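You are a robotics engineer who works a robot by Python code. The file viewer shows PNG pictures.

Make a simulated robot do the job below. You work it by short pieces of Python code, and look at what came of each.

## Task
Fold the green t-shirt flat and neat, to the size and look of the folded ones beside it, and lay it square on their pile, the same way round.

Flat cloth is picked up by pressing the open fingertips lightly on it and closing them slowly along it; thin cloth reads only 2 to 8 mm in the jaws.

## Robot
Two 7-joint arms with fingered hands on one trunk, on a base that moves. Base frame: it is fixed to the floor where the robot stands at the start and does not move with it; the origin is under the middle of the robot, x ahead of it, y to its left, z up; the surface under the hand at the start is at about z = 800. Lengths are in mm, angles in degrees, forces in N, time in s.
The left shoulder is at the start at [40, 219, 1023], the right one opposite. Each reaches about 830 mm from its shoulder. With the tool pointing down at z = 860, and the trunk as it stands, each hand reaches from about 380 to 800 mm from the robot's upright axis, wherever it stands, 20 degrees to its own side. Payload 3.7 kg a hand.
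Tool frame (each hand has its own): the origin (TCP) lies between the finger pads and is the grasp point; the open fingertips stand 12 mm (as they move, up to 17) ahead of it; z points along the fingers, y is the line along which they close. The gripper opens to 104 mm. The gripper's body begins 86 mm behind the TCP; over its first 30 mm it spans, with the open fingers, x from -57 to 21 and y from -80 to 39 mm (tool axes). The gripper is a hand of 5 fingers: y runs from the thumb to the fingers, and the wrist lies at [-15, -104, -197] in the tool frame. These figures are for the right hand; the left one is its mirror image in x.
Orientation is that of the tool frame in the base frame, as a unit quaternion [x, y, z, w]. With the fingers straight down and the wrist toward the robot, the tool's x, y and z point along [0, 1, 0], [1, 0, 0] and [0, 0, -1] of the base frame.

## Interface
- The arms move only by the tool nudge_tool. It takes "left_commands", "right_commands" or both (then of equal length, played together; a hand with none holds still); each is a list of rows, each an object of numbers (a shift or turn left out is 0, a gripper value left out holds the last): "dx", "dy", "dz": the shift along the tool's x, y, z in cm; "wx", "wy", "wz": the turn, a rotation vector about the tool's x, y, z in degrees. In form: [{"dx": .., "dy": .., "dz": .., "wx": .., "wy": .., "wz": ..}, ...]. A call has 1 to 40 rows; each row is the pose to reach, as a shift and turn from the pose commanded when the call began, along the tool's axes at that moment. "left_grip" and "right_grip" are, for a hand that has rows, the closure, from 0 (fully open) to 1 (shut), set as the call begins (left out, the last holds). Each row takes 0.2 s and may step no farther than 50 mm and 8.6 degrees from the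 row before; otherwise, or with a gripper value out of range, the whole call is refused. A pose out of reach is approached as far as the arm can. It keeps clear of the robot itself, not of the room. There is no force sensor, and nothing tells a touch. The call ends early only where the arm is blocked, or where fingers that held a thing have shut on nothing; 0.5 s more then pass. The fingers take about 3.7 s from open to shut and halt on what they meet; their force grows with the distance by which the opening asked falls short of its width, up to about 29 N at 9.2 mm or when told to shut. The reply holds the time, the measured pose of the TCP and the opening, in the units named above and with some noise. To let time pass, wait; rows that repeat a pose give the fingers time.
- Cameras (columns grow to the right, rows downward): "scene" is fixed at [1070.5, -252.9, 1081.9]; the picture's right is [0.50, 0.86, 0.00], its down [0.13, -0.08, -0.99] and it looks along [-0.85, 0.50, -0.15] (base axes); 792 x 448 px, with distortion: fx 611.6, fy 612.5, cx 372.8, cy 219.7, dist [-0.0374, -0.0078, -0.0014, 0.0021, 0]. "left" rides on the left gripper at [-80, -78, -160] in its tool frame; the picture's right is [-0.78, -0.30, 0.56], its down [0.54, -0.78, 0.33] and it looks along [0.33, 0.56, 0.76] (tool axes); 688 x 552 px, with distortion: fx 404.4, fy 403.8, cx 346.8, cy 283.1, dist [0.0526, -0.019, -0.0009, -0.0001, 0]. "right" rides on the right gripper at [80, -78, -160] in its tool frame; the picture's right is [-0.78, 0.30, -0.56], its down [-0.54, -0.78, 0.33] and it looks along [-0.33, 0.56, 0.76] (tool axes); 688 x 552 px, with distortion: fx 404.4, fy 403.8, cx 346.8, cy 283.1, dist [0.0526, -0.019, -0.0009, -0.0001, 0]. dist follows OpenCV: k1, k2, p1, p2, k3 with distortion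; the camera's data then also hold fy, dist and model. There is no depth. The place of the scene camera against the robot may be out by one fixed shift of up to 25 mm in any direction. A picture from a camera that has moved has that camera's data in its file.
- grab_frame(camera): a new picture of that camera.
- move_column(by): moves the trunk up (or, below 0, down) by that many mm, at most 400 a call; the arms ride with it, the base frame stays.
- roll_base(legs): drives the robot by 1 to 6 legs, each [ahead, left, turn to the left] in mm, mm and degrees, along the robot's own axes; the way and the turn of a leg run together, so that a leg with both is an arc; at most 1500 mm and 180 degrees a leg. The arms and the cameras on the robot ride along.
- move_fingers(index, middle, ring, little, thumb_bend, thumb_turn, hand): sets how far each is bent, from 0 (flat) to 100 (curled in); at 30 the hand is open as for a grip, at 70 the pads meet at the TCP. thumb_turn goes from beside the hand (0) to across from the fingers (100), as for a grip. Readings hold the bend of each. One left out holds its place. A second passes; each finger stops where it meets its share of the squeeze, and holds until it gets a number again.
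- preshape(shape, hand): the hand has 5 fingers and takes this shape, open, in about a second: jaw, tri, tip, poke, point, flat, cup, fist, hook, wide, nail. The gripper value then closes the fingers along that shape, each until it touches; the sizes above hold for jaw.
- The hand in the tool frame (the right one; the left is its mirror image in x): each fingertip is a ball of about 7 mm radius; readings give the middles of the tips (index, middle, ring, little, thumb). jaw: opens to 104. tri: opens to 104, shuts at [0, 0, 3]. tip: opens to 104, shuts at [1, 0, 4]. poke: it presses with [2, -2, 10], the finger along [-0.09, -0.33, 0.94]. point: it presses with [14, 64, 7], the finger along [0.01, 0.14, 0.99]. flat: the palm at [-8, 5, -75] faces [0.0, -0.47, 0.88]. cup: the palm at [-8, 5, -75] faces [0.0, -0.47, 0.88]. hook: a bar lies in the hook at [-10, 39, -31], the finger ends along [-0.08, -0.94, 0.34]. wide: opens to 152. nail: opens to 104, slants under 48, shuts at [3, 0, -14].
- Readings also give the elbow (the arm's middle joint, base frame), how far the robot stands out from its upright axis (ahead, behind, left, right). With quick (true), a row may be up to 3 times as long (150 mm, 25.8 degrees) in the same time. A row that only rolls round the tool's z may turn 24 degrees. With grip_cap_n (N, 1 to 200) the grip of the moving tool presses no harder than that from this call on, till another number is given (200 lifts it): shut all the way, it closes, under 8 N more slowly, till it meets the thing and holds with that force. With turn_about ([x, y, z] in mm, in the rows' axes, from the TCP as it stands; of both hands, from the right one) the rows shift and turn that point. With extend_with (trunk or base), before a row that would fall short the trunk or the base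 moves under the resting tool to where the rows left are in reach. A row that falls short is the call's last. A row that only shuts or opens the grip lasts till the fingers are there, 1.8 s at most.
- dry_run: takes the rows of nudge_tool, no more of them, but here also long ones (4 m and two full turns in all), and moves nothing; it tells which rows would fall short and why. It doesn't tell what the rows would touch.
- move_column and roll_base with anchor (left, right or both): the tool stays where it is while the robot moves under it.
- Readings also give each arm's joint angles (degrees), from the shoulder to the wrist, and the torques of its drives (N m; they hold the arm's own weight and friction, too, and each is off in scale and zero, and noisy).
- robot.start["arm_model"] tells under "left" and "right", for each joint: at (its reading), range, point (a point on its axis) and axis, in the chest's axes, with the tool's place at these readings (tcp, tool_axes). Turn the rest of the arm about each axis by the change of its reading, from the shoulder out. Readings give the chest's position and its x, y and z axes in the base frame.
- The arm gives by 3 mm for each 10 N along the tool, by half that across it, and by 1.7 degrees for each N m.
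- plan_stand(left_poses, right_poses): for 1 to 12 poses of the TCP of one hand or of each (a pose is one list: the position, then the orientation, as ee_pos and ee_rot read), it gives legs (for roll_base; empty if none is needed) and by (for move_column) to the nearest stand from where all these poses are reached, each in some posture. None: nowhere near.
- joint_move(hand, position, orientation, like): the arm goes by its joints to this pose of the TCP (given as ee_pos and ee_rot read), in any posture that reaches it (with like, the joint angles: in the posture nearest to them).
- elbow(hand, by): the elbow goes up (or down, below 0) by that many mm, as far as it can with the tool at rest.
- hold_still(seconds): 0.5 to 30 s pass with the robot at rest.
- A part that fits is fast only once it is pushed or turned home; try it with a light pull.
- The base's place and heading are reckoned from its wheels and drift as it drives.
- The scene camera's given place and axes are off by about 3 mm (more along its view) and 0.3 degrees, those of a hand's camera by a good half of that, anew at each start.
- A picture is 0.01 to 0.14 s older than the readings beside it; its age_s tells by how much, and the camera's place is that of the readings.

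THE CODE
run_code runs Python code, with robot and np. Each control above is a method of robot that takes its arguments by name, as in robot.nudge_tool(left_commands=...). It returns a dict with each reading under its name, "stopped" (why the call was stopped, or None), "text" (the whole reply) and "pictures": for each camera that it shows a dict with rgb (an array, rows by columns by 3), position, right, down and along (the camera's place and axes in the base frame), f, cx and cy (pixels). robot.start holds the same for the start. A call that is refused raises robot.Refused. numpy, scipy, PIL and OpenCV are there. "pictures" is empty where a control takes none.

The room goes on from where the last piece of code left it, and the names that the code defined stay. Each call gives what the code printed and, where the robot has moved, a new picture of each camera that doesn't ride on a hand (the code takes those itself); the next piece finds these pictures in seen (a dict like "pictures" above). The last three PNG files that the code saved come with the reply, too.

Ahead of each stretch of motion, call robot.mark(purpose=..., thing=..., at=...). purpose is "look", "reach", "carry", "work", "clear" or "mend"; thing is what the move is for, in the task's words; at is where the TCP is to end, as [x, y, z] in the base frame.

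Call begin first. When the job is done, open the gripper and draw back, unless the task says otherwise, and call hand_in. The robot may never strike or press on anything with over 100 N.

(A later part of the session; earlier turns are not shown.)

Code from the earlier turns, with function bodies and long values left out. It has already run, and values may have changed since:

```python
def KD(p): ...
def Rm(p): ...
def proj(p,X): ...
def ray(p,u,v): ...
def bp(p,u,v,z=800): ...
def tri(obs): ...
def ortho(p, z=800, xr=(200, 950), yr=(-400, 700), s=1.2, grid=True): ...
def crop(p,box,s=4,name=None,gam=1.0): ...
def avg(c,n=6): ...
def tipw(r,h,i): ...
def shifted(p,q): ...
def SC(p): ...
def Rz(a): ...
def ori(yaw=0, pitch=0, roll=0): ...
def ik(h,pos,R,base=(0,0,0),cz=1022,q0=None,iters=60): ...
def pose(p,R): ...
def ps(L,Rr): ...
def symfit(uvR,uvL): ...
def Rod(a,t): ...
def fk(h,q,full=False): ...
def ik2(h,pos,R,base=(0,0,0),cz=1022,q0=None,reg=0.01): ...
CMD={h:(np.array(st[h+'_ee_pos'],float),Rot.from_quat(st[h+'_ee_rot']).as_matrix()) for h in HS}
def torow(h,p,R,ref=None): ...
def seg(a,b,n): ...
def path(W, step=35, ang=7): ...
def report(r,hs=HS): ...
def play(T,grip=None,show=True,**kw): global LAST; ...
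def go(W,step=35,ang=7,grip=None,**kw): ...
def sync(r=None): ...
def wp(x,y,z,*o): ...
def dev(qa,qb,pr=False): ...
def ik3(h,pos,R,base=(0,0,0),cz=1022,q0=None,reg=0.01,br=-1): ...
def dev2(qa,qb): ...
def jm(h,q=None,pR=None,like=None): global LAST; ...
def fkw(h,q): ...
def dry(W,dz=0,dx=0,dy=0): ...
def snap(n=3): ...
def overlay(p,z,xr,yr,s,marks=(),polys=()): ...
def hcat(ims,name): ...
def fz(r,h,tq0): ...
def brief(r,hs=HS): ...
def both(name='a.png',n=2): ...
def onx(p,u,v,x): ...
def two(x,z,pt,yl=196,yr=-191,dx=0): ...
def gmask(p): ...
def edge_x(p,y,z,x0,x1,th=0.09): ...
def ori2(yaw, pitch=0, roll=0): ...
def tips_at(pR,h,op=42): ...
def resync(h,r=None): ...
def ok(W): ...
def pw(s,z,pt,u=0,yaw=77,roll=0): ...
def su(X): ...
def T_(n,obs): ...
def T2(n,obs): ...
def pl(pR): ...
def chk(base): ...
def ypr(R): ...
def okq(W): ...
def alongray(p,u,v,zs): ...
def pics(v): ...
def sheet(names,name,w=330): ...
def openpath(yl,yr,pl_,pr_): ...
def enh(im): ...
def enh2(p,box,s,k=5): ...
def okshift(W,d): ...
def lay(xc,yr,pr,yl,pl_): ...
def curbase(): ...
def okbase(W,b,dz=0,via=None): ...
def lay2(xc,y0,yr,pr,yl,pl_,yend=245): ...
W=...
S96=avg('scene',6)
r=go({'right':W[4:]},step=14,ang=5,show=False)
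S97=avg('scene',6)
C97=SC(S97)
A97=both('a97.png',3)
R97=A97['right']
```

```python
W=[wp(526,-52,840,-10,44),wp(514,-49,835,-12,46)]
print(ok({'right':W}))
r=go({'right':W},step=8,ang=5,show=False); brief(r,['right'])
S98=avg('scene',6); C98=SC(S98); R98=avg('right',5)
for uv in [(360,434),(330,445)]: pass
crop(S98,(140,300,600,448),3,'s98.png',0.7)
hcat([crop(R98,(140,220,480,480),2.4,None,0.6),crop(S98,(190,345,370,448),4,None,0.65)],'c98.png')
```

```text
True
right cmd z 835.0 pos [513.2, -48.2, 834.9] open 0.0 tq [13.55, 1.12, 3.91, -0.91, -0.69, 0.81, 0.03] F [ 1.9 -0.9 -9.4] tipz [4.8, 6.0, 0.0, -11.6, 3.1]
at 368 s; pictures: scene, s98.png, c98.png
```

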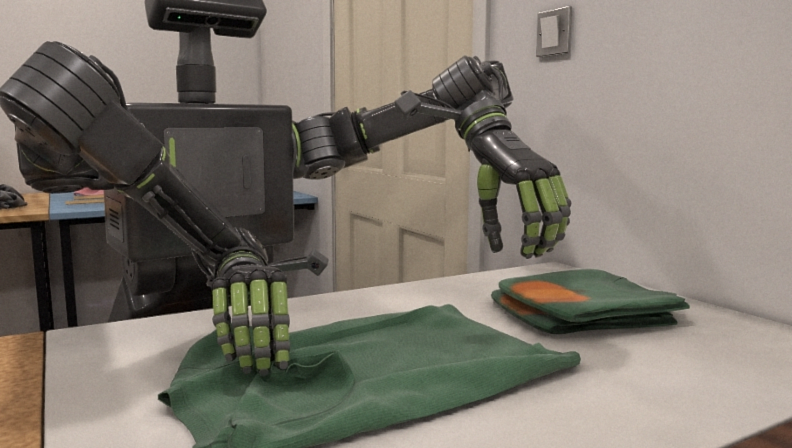

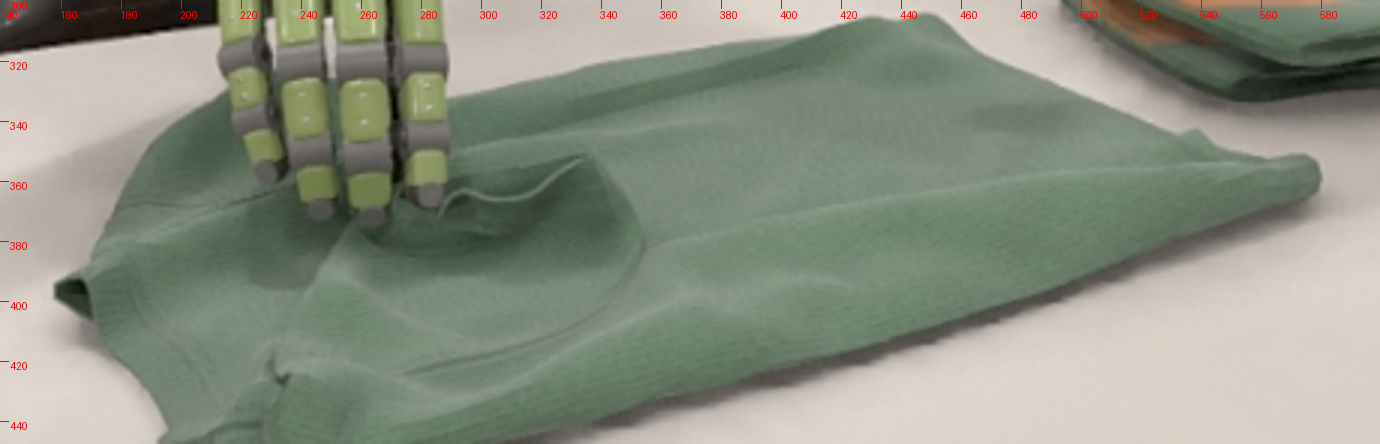

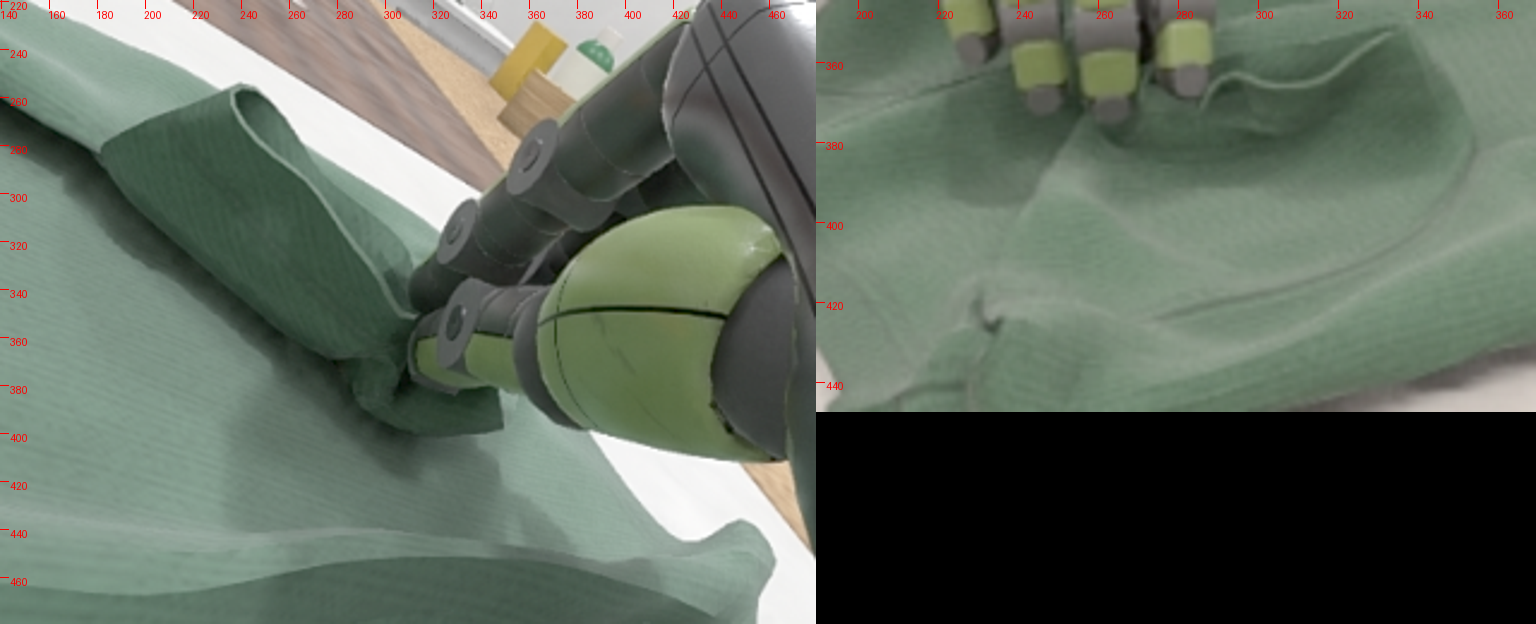

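```python
T={'right':[wp(514-1.0*i,-49,835+1.0*i,-12,46-i) for i in range(1,7)]}
r=play(T,grip=0.7,show=False); brief(r,['right'])
S99=avg('scene',6); C99=SC(S99); R99=avg('right',5)
hcat([crop(R99,(140,220,480,480),2.4,None,0.6),crop(S99,(190,335,370,448),4,None,0.65)],'c99.png')
```

```text
right cmd z 841.0 pos [508.2, -48.4, 840.9] open 32.3 tq [14.01, 1.38, 4.56, -1.07, -0.77, 0.6, -0.03] F [ 3.5 -0.1 -9.2] tipz [4.4, 4.2, -0.3, -12.2, 3.4]
at 369 s; pictures: scene, c99.png
```

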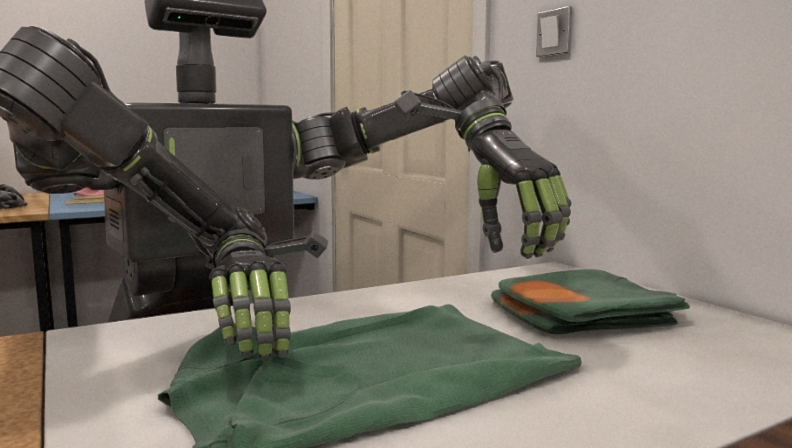

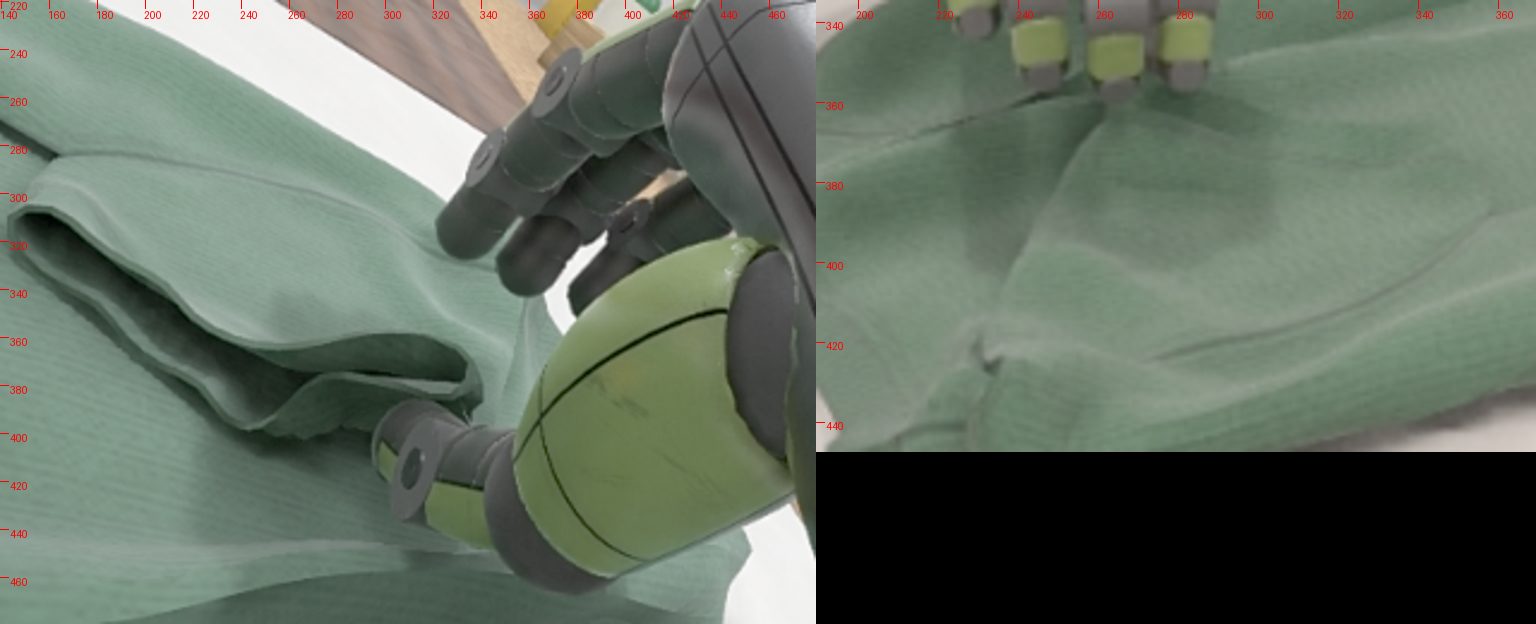

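```python
print(curbase())
viaR=[wp(494,-48,858,-10,32),wp(480,-40,925,0,0)]
viaL=[CMD['left'],wp(540,250,930,0,0)]
NL=[wp(405,255,880,0,0),wp(405,255,812,0,0),wp(440,255,865,0,-6),wp(490,255,868,0,-14),wp(530,255,828,0,-22)]
NR=[wp(335,-35,880,0,0),wp(335,-35,812,0,0),wp(400,-35,915,0,-6),wp(520,-35,925,0,-14),wp(600,-35,838,0,-22)]
for bx in (-40,-70,-100,-130,-160):
    print(bx,okbase({'left':NL,'right':NR},(bx,5+(bx-5.7)*0.098,5.6),via={'left':viaL,'right':viaR}))
```

```text
[5.7, 4.9, 5.6]
-40 OK
-70 OK
-100 right: row 7 (row 7: the arm is stretched; short by 32.0 mm and 2.0 degrees; no clear po
-130 left: row 7 (row 7: the arm is stretched; short by 7.0 mm and 1.0 degrees; no clear post | right: row 7 (row 7: the arm is stretched; short by 68.0 mm and 5.0 degrees; no clear po
-160 left: row 7 (row 7: the arm is stretched; short by 32.0 mm and 5.0 degrees; no clear pos | right: row 7 (row 7: the arm is stretched; short by 106.0 mm and 7.0 degrees; no clear p
at 369 s; pictures: scene
```

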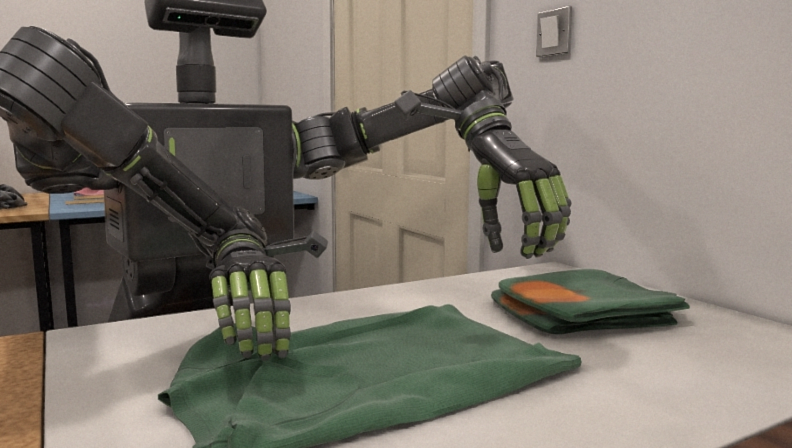

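```python
for pe in (-22,-35):
  for ps in (0,12):
    NL=[wp(405,255,880,0,ps),wp(405,255,812,0,ps),wp(440,255,865,0,-6),wp(490,255,868,0,-14),wp(530,255,828,0,pe)]
    NR=[wp(335,-35,880,0,ps),wp(335,-35,812,0,ps),wp(400,-35,915,0,-6),wp(520,-35,925,0,-14),wp(595,-35,838,0,pe)]
    for bx in (5.7,-20,-40,-60):
        print(pe,ps,bx,okbase({'left':NL,'right':NR},(bx,5+(bx-5.7)*0.098,5.6),via={'left':viaL,'right':viaR})[:200])
```

```text
-22 0 5.7 OK
-22 0 -20 OK
-22 0 -40 OK
-22 0 -60 OK
-22 12 5.7 right: row 3, 4 (row 3: joint 4 at its end (1 is at the shoulder); short by 27.0 mm and 
-22 12 -20 right: row 3, 4 (row 3: joint 4 at its end (1 is at the shoulder); short by 5.0 mm and 0
-22 12 -40 OK
-22 12 -60 OK
-35 0 5.7 OK
-35 0 -20 OK
-35 0 -40 right: row 7 (row 7: the arm is stretched; short by 10.0 mm and 2.0 degrees; no clear po
-35 0 -60 right: row 7 (row 7: the arm is stretched; short by 25.0 mm and 5.0 degrees; no clear po
-35 12 5.7 right: row 3, 4 (row 3: joint 4 at its end (1 is at the shoulder); short by 27.0 mm and 
-35 12 -20 right: row 3, 4 (row 3: joint 4 at its end (1 is at the shoulder); short by 5.0 mm and 0
-35 12 -40 right: row 7 (row 7: the arm is stretched; short by 10.0 mm and 2.0 degrees; no clear po
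-35 12 -60 right: row 7 (row 7: the arm is stretched; short by 25.0 mm and 5.0 degrees; no clear po
at 369 s; pictures: scene
```

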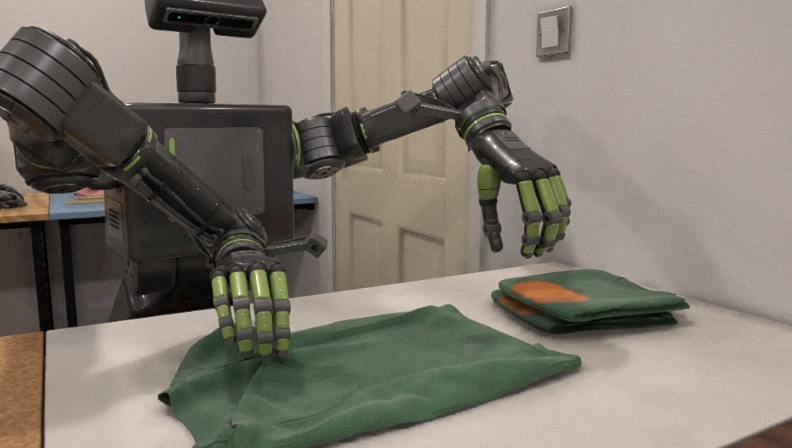

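```python
robot.mark(purpose='mend',thing='green t-shirt: reach the near side edge at hem and cuff',at=[405,255,880])
W={'left':[wp(520,242,930,0,3),wp(440,245,925,0,0)],'right':[wp(492,-48,856,-10,34),wp(440,-45,925,0,0)]}
print(ok(W))
r=go(W,step=[12,28],ang=7,grip=0.6,show=False); brief(r)
A100=both('a100.png',3)
S100=avg('scene',6); C100=SC(S100); crop(S100,(140,280,600,448),3,'s100.png',0.75)
hcat([overlay(A100['left'],812,(280,700),(-200,330),1.4),overlay(A100['right'],812,(280,700),(-200,330),1.4)],'o100.png')
```

```text
True
left cmd z 925.0 pos [440.7, 245.5, 924.2] open 40.8 tq [13.21, -2.29, 9.77, -1.96, -0.59, 0.26, -0.07] F [ 11.   -9.4 -14.8] tipz [3.9, 3.5, 0.2, -11.2, 2.8]
right cmd z 925.0 pos [439.7, -44.5, 925.6] open 41.0 tq [12.68, -0.84, 5.51, -3.17, -0.78, -0.06, 0.04] F [ 13.1   9.  -14.8] tipz [3.9, 4.4, -0.4, -12.4, 3.2]
at 371 s; pictures: scene, a100.png, s100.png, o100.png
```

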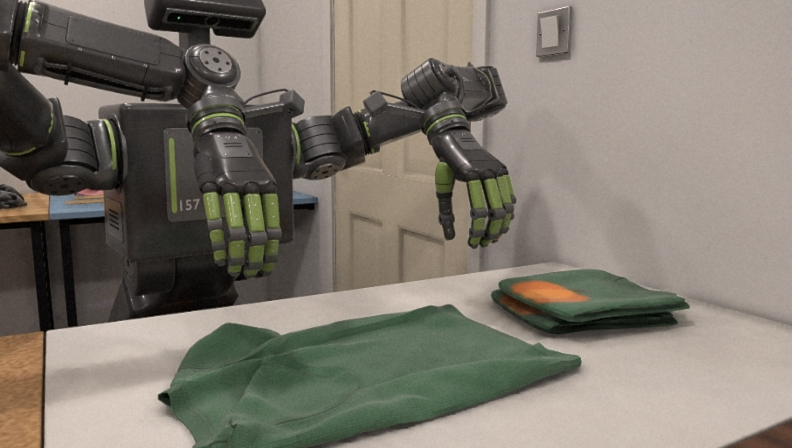

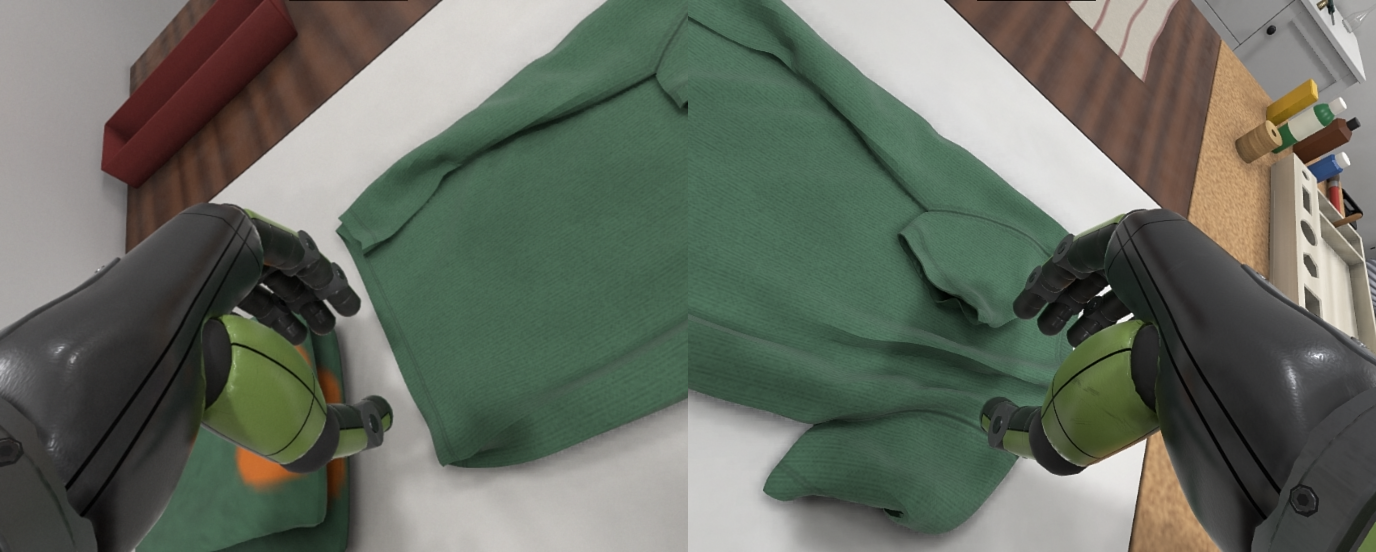

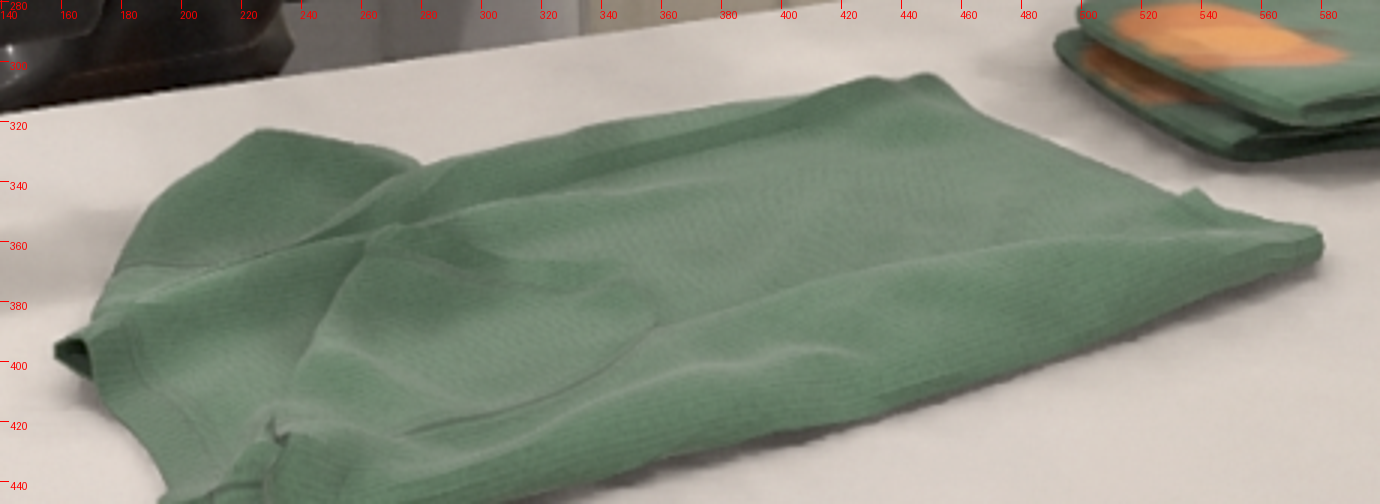

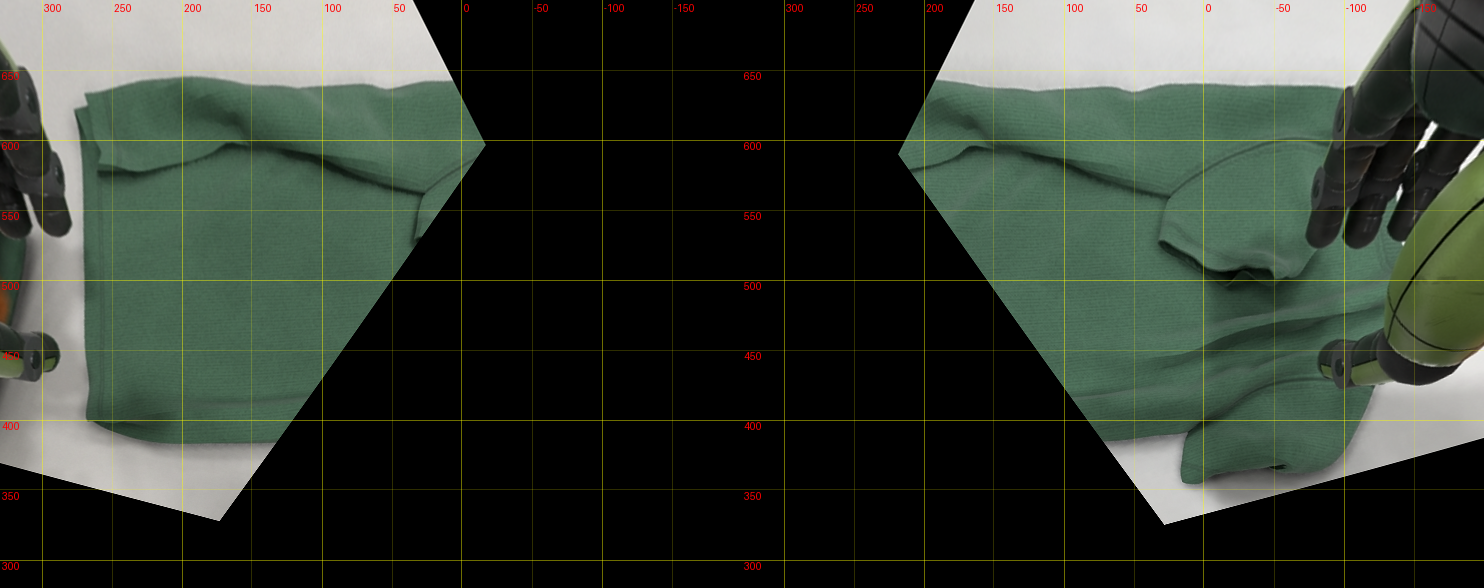

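```python
R100=avg('right',8); L100=avg('left',8)
crop(R100,(40,330,380,552),4,'c100.png',0.6)
crop(S100,(150,305,330,410),7.5,'s100b.png',0.65)
# epipolar check: silhouette pts in scene vs right cam
for uv in [(225,323),(190,348),(275,332),(260,328),(178,368)]:
    print(uv,[(z,bp(C100,*uv,z).round(0).tolist(),proj(R100,bp(C100,*uv,z)).round(0).tolist()) for z in (810,820,830,840)])
```

```text
(225, 323) [(810, [309.0, -39.0, 810.0], [120.0, 632.0]), (820, [338.0, -47.0, 820.0], [171.0, 572.0]), (830, [366.0, -54.0, 830.0], [217.0, 518.0]), (840, [394.0, -62.0, 840.0], [258.0, 470.0])]
(190, 348) [(810, [376.0, -100.0, 810.0], [278.0, 522.0]), (820, [402.0, -106.0, 820.0], [307.0, 483.0]), (830, [427.0, -112.0, 830.0], [334.0, 447.0]), (840, [453.0, -117.0, 840.0], [359.0, 413.0])]
(275, 332) [(810, [373.0, 7.0, 810.0], [112.0, 462.0]), (820, [399.0, -3.0, 820.0], [160.0, 421.0]), (830, [425.0, -12.0, 830.0], [203.0, 385.0]), (840, [451.0, -22.0, 840.0], [242.0, 351.0])]
(260, 328) [(810, [350.0, -5.0, 810.0], [106.0, 516.0]), (820, [377.0, -14.0, 820.0], [156.0, 469.0]), (830, [403.0, -23.0, 830.0], [201.0, 427.0]), (840, [430.0, -32.0, 840.0], [242.0, 389.0])]
(178, 368) [(810, [428.0, -126.0, 810.0], [335.0, 454.0]), (820, [452.0, -131.0, 820.0], [357.0, 424.0]), (830, [476.0, -135.0, 830.0], [378.0, 396.0]), (840, [499.0, -140.0, 840.0], [397.0, 369.0])]
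at 371 s; pictures: c100.png, s100b.png
```

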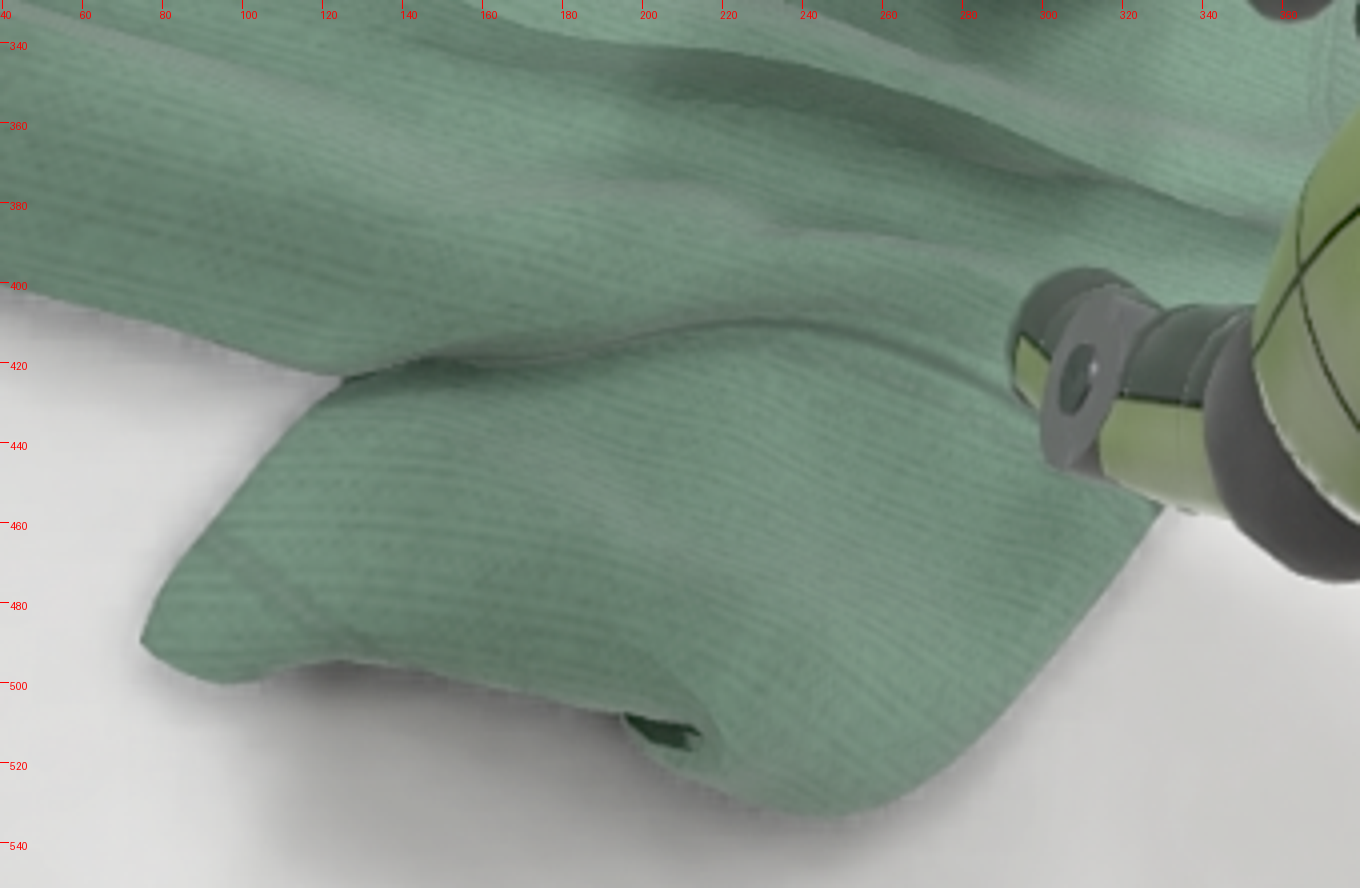

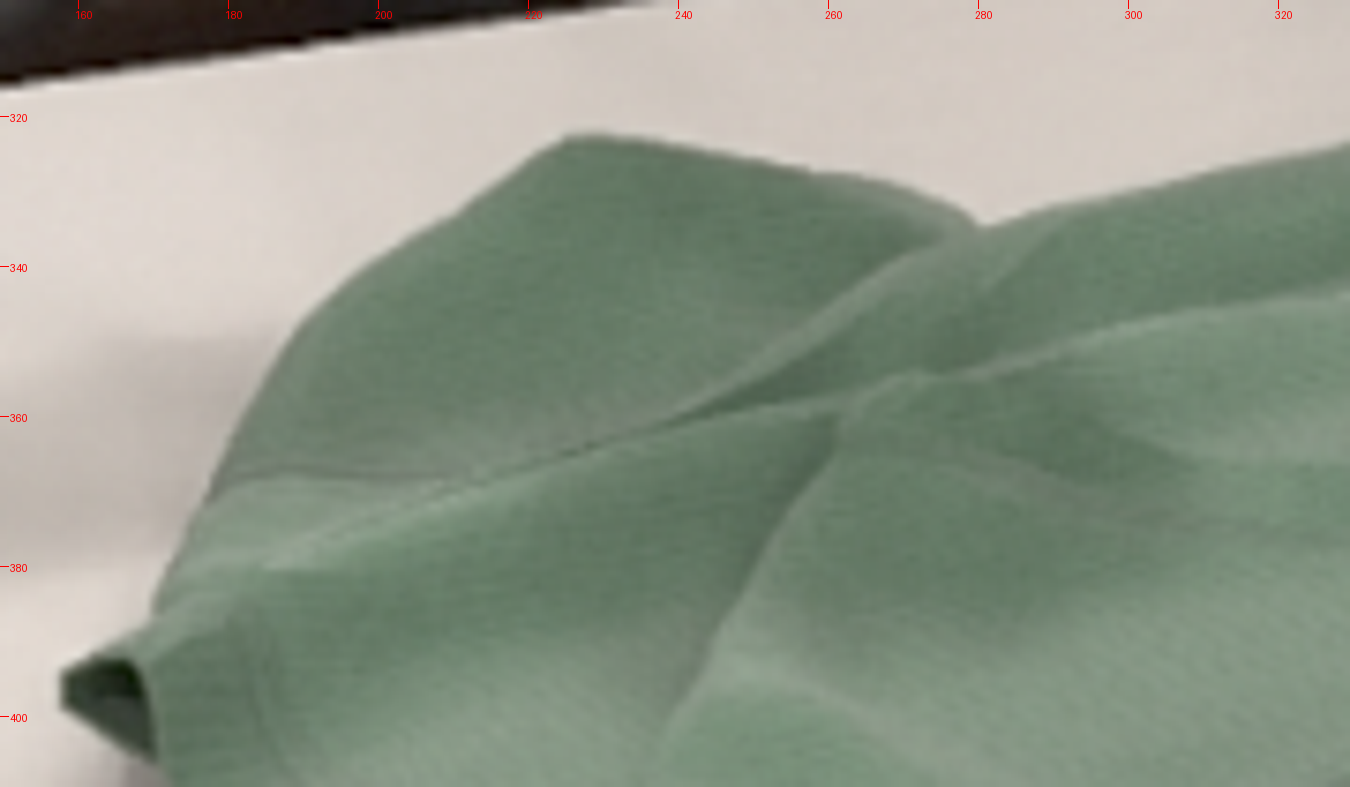

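```python
print([bp(L100,*uv,z).round(0).tolist() for uv in [(441,464),(470,467),(510,464)] for z in (808,820)])
print(tri([(L100,441,464),(C100,450,304)]))
W={'left':[wp(398,246,875,0,0),wp(395,246,840,0,0)],'right':[wp(366,-58,880,0,0),wp(360,-60,848,0,0)]}
print(ok({h:W[h]+[wp(W[h][1][0][0],W[h][1][0][1],812,0,0)] for h in W}))
r=go(W,step=[25,18],ang=7,show=False); brief(r)
A101=both('a101.png',3)
S101=avg('scene',6); C101=SC(S101); crop(S101,(140,240,600,448),3,'s101.png',0.75)
hcat([overlay(A101['left'],812,(280,560),(150,330),3,marks=[(424,240),(424,257),(366,246)]),overlay(A101['right'],818,(280,560),(-150,50),3,marks=[(389,-54),(389,-71),(331,-60)])],'o101.png')
```

```text
[[401.0, 270.0, 808.0], [400.0, 265.0, 820.0], [393.0, 253.0, 808.0], [392.0, 249.0, 820.0], [387.0, 229.0, 808.0], [386.0, 226.0, 820.0]]
(array([399.13266794, 264.66393739, 814.84009683]), [array([4.3, 0.8]), array([ 1.7, -0.6])])
True
left cmd z 840.0 pos [395.1, 245.8, 839.3] open 40.8 tq [11.9, -1.92, 9.23, -0.69, -0.61, 0.18, -0.08] F [  6.9 -10.4 -19.1] tipz [3.9, 3.5, 0.2, -11.2, 2.8]
right cmd z 848.0 pos [359.2, -59.2, 848.2] open 41.0 tq [11.91, 0.3, 4.52, -1.92, -0.69, 0.12, -0.03] F [  8.7   7.1 -21.2] tipz [3.9, 4.4, -0.4, -12.4, 3.2]
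at 373 s; pictures: scene, a101.png, s101.png, o101.png
```

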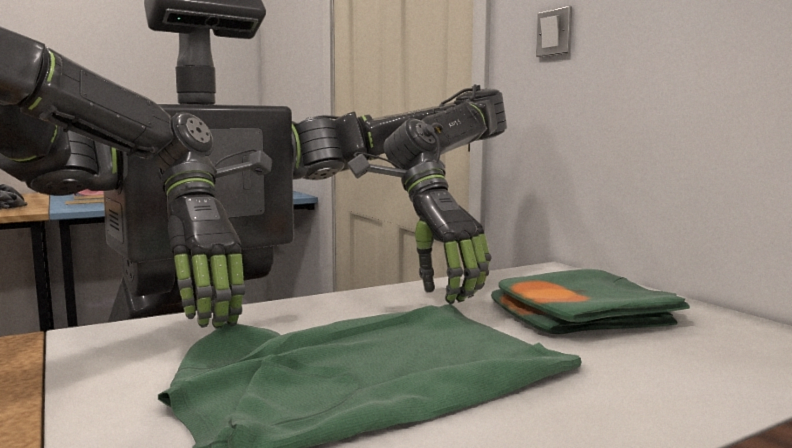

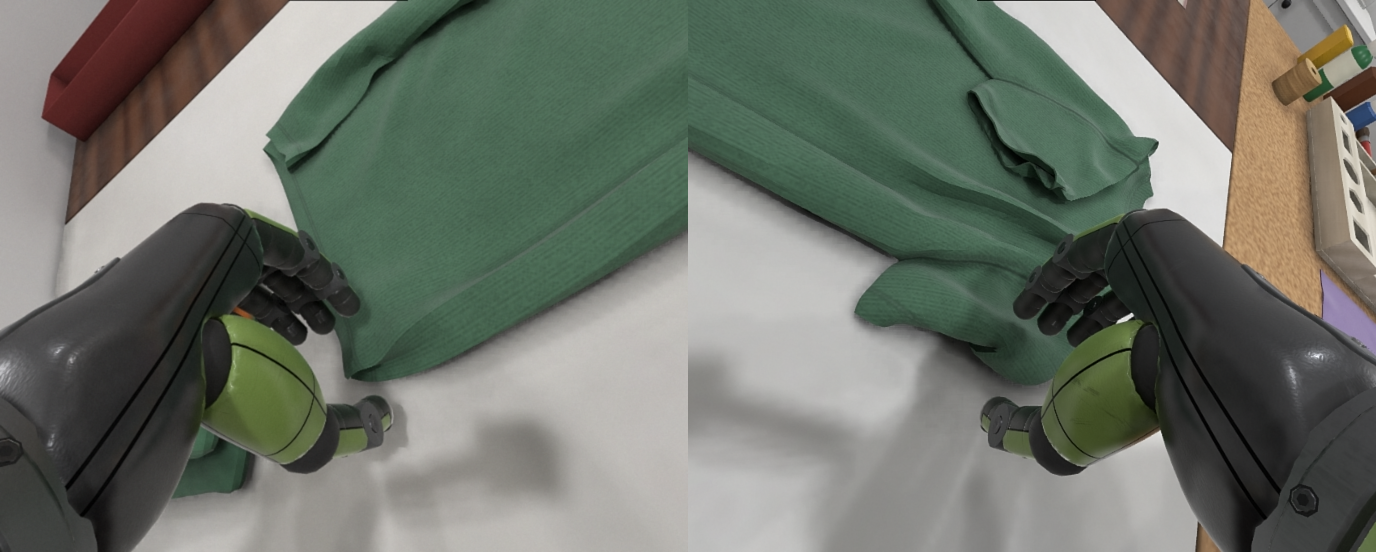

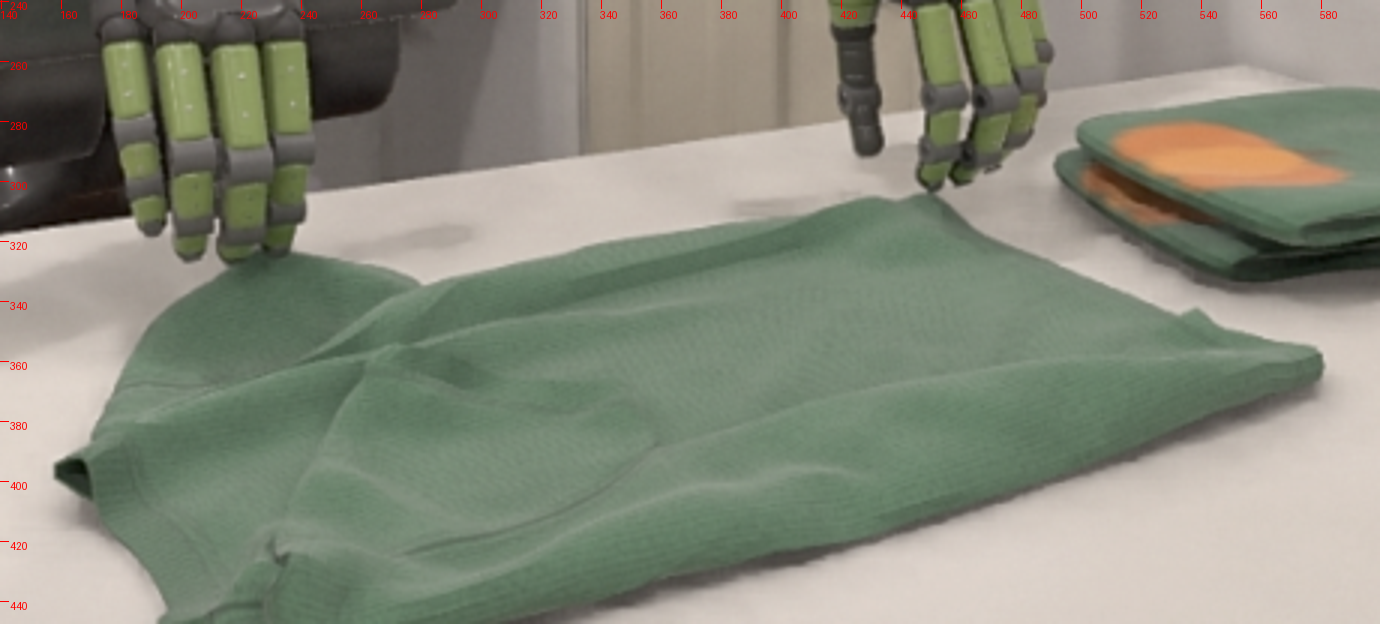

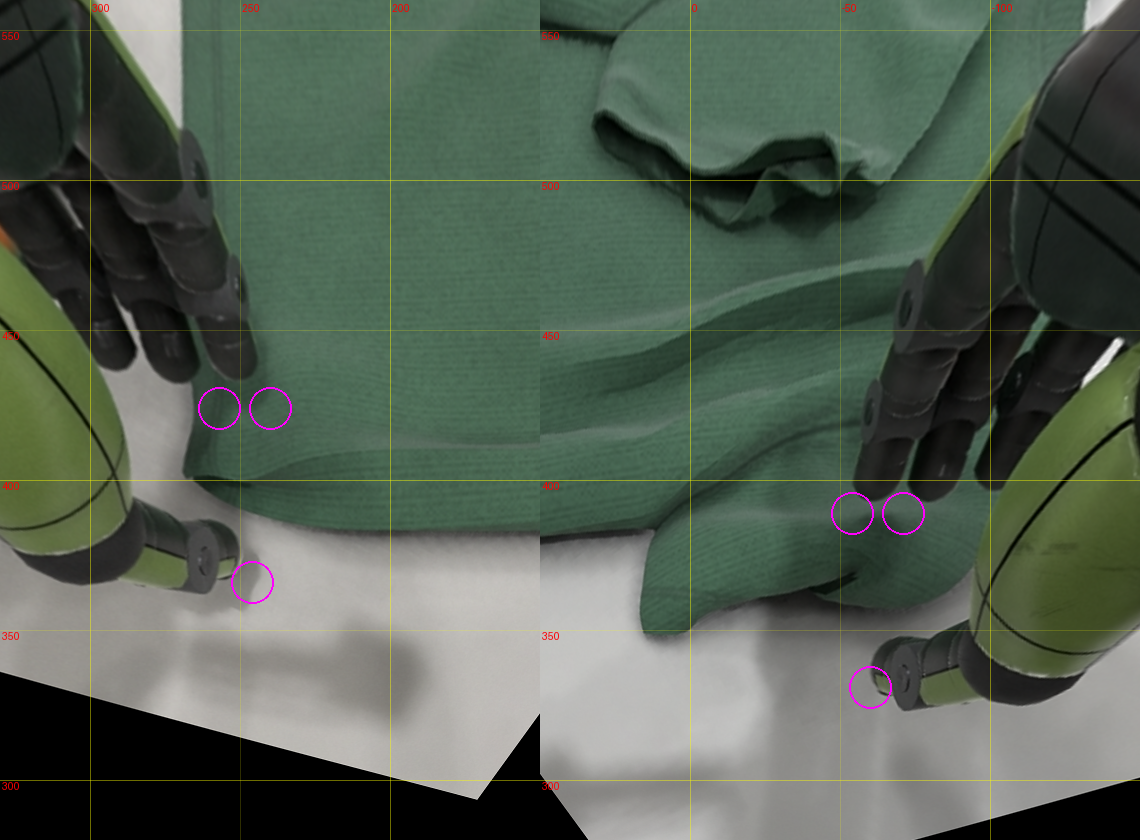

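```python
W={'left':[wp(391,245,812,0,0)],'right':[wp(358,-60,816,0,0)]}
r=go(W,step=11,show=False); brief(r)
T={'left':[wp(391+min(i,7)*1.4,245,811.5,0,0) for i in range(1,10)],'right':[wp(358+min(i,7)*1.2,-60,815.5,0,0) for i in range(1,10)]}
r=play(T,grip=1.0,show=False); brief(r)
A102=both('a102.png',3)
S102=avg('scene',6); C102=SC(S102); crop(S102,(140,240,600,448),3,'s102.png',0.75)
```

```text
left cmd z 812.0 pos [391.9, 244.9, 814.3] open 41.4 tq [8.51, -1.24, 6.45, 0.6, -0.18, 0.2, 0.0] F [  3.   -9.5 -25.7] tipz [3.9, 3.5, 0.2, -12.3, 2.8]
right cmd z 816.0 pos [357.7, -59.2, 817.6] open 41.1 tq [10.24, -0.59, 3.76, -0.89, -0.57, 0.03, 0.05] F [  5.4   8.  -25.3] tipz [4.9, 4.4, -0.4, -12.4, 3.2]
left cmd z 811.5 pos [402.4, 244.3, 814.3] open 0.0 tq [8.2, -1.22, 5.65, 0.13, -0.08, 0.02, -0.09] F [  4.3  -8.9 -27.6] tipz [3.7, 4.3, 0.2, -11.8, 3.2]
right cmd z 815.5 pos [367.3, -59.7, 818.5] open 0.0 tq [8.78, -0.42, 2.34, -0.22, 0.13, -0.37, -0.07] F [  4.8   6.9 -29.1] tipz [5.3, 5.0, 0.5, -11.7, 5.1]
at 377 s; pictures: scene, a102.png, s102.png
```

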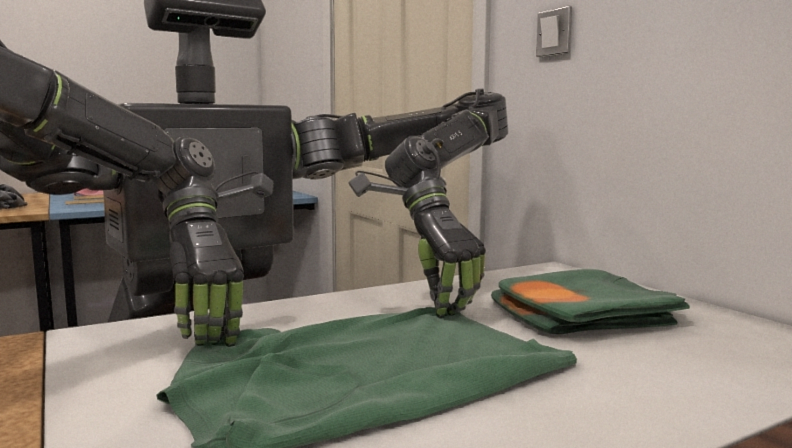

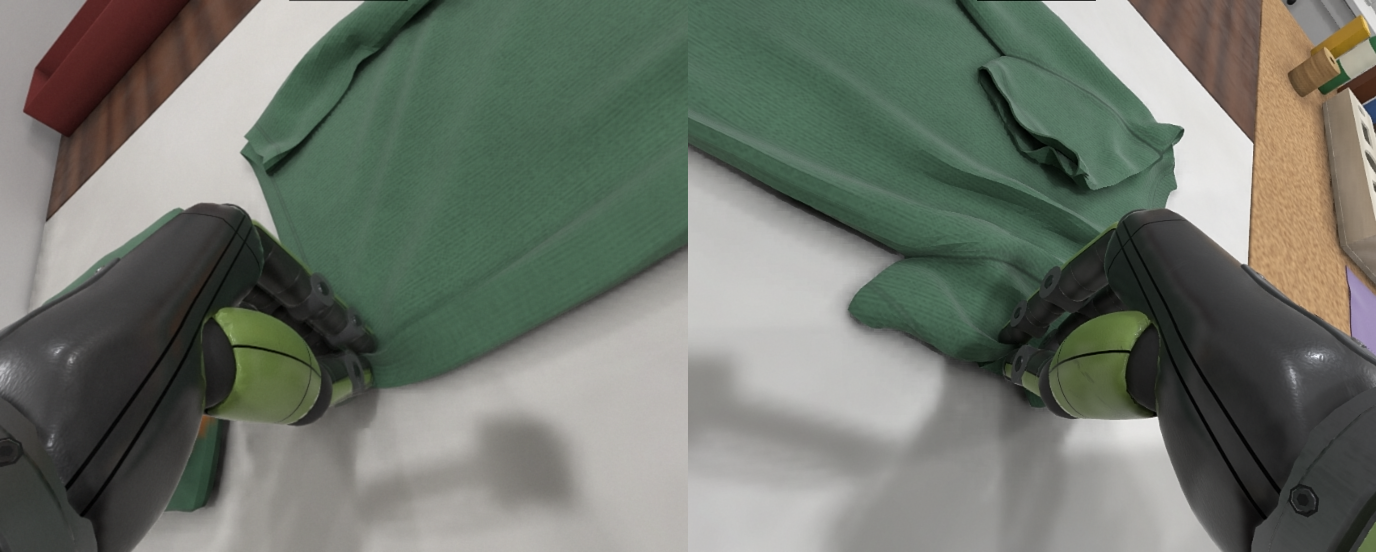

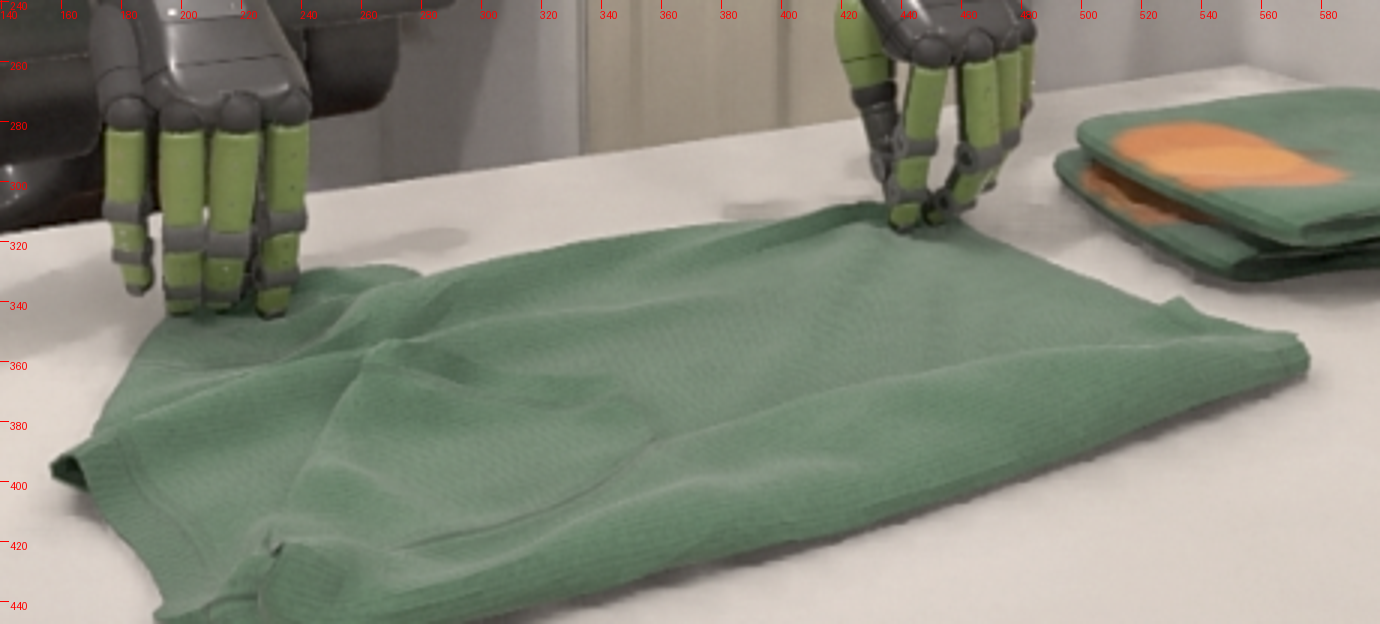

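```python
WL=[wp(403,246,828,0,-3),wp(415,248,850,0,-8),wp(440,249,866,0,-15),wp(470,249,868,0,-23),wp(498,249,855,0,-30),wp(513,249,834,0,-35)]
WR=[wp(370,-60,840,0,-3),wp(392,-62,876,0,-8),wp(430,-63,900,0,-15),wp(475,-63,903,0,-23),wp(520,-63,882,0,-30),wp(544,-63,848,0,-35)]
print(ok({'left':WL,'right':WR}))
robot.mark(purpose='mend',thing='green t-shirt: fold the near side in',at=[513,249,834])
r=go({'left':WL[:4],'right':WR[:4]},step=16,ang=5,show=False); brief(r)
A103=both('a103.png',3)
S103=avg('scene',6); C103=SC(S103); crop(S103,(140,240,600,448),3,'s103.png',0.75)
```

```text
True
left cmd z 868.0 pos [470.9, 249.1, 867.2] open 0.0 tq [16.96, -0.54, 10.18, -1.34, -0.35, 0.27, -0.01] F [ 1.  -3.8 -6.3] tipz [4.6, 4.0, 0.2, -11.8, 2.7]
right cmd z 903.0 pos [475.3, -62.4, 903.1] open 0.0 tq [14.17, -0.66, 5.99, -2.58, -0.42, -0.33, 0.03] F [ 6.8  6.3 -9.9] tipz [5.8, 1.2, 0.5, -11.7, 1.9]
at 380 s; pictures: scene, a103.png, s103.png
```

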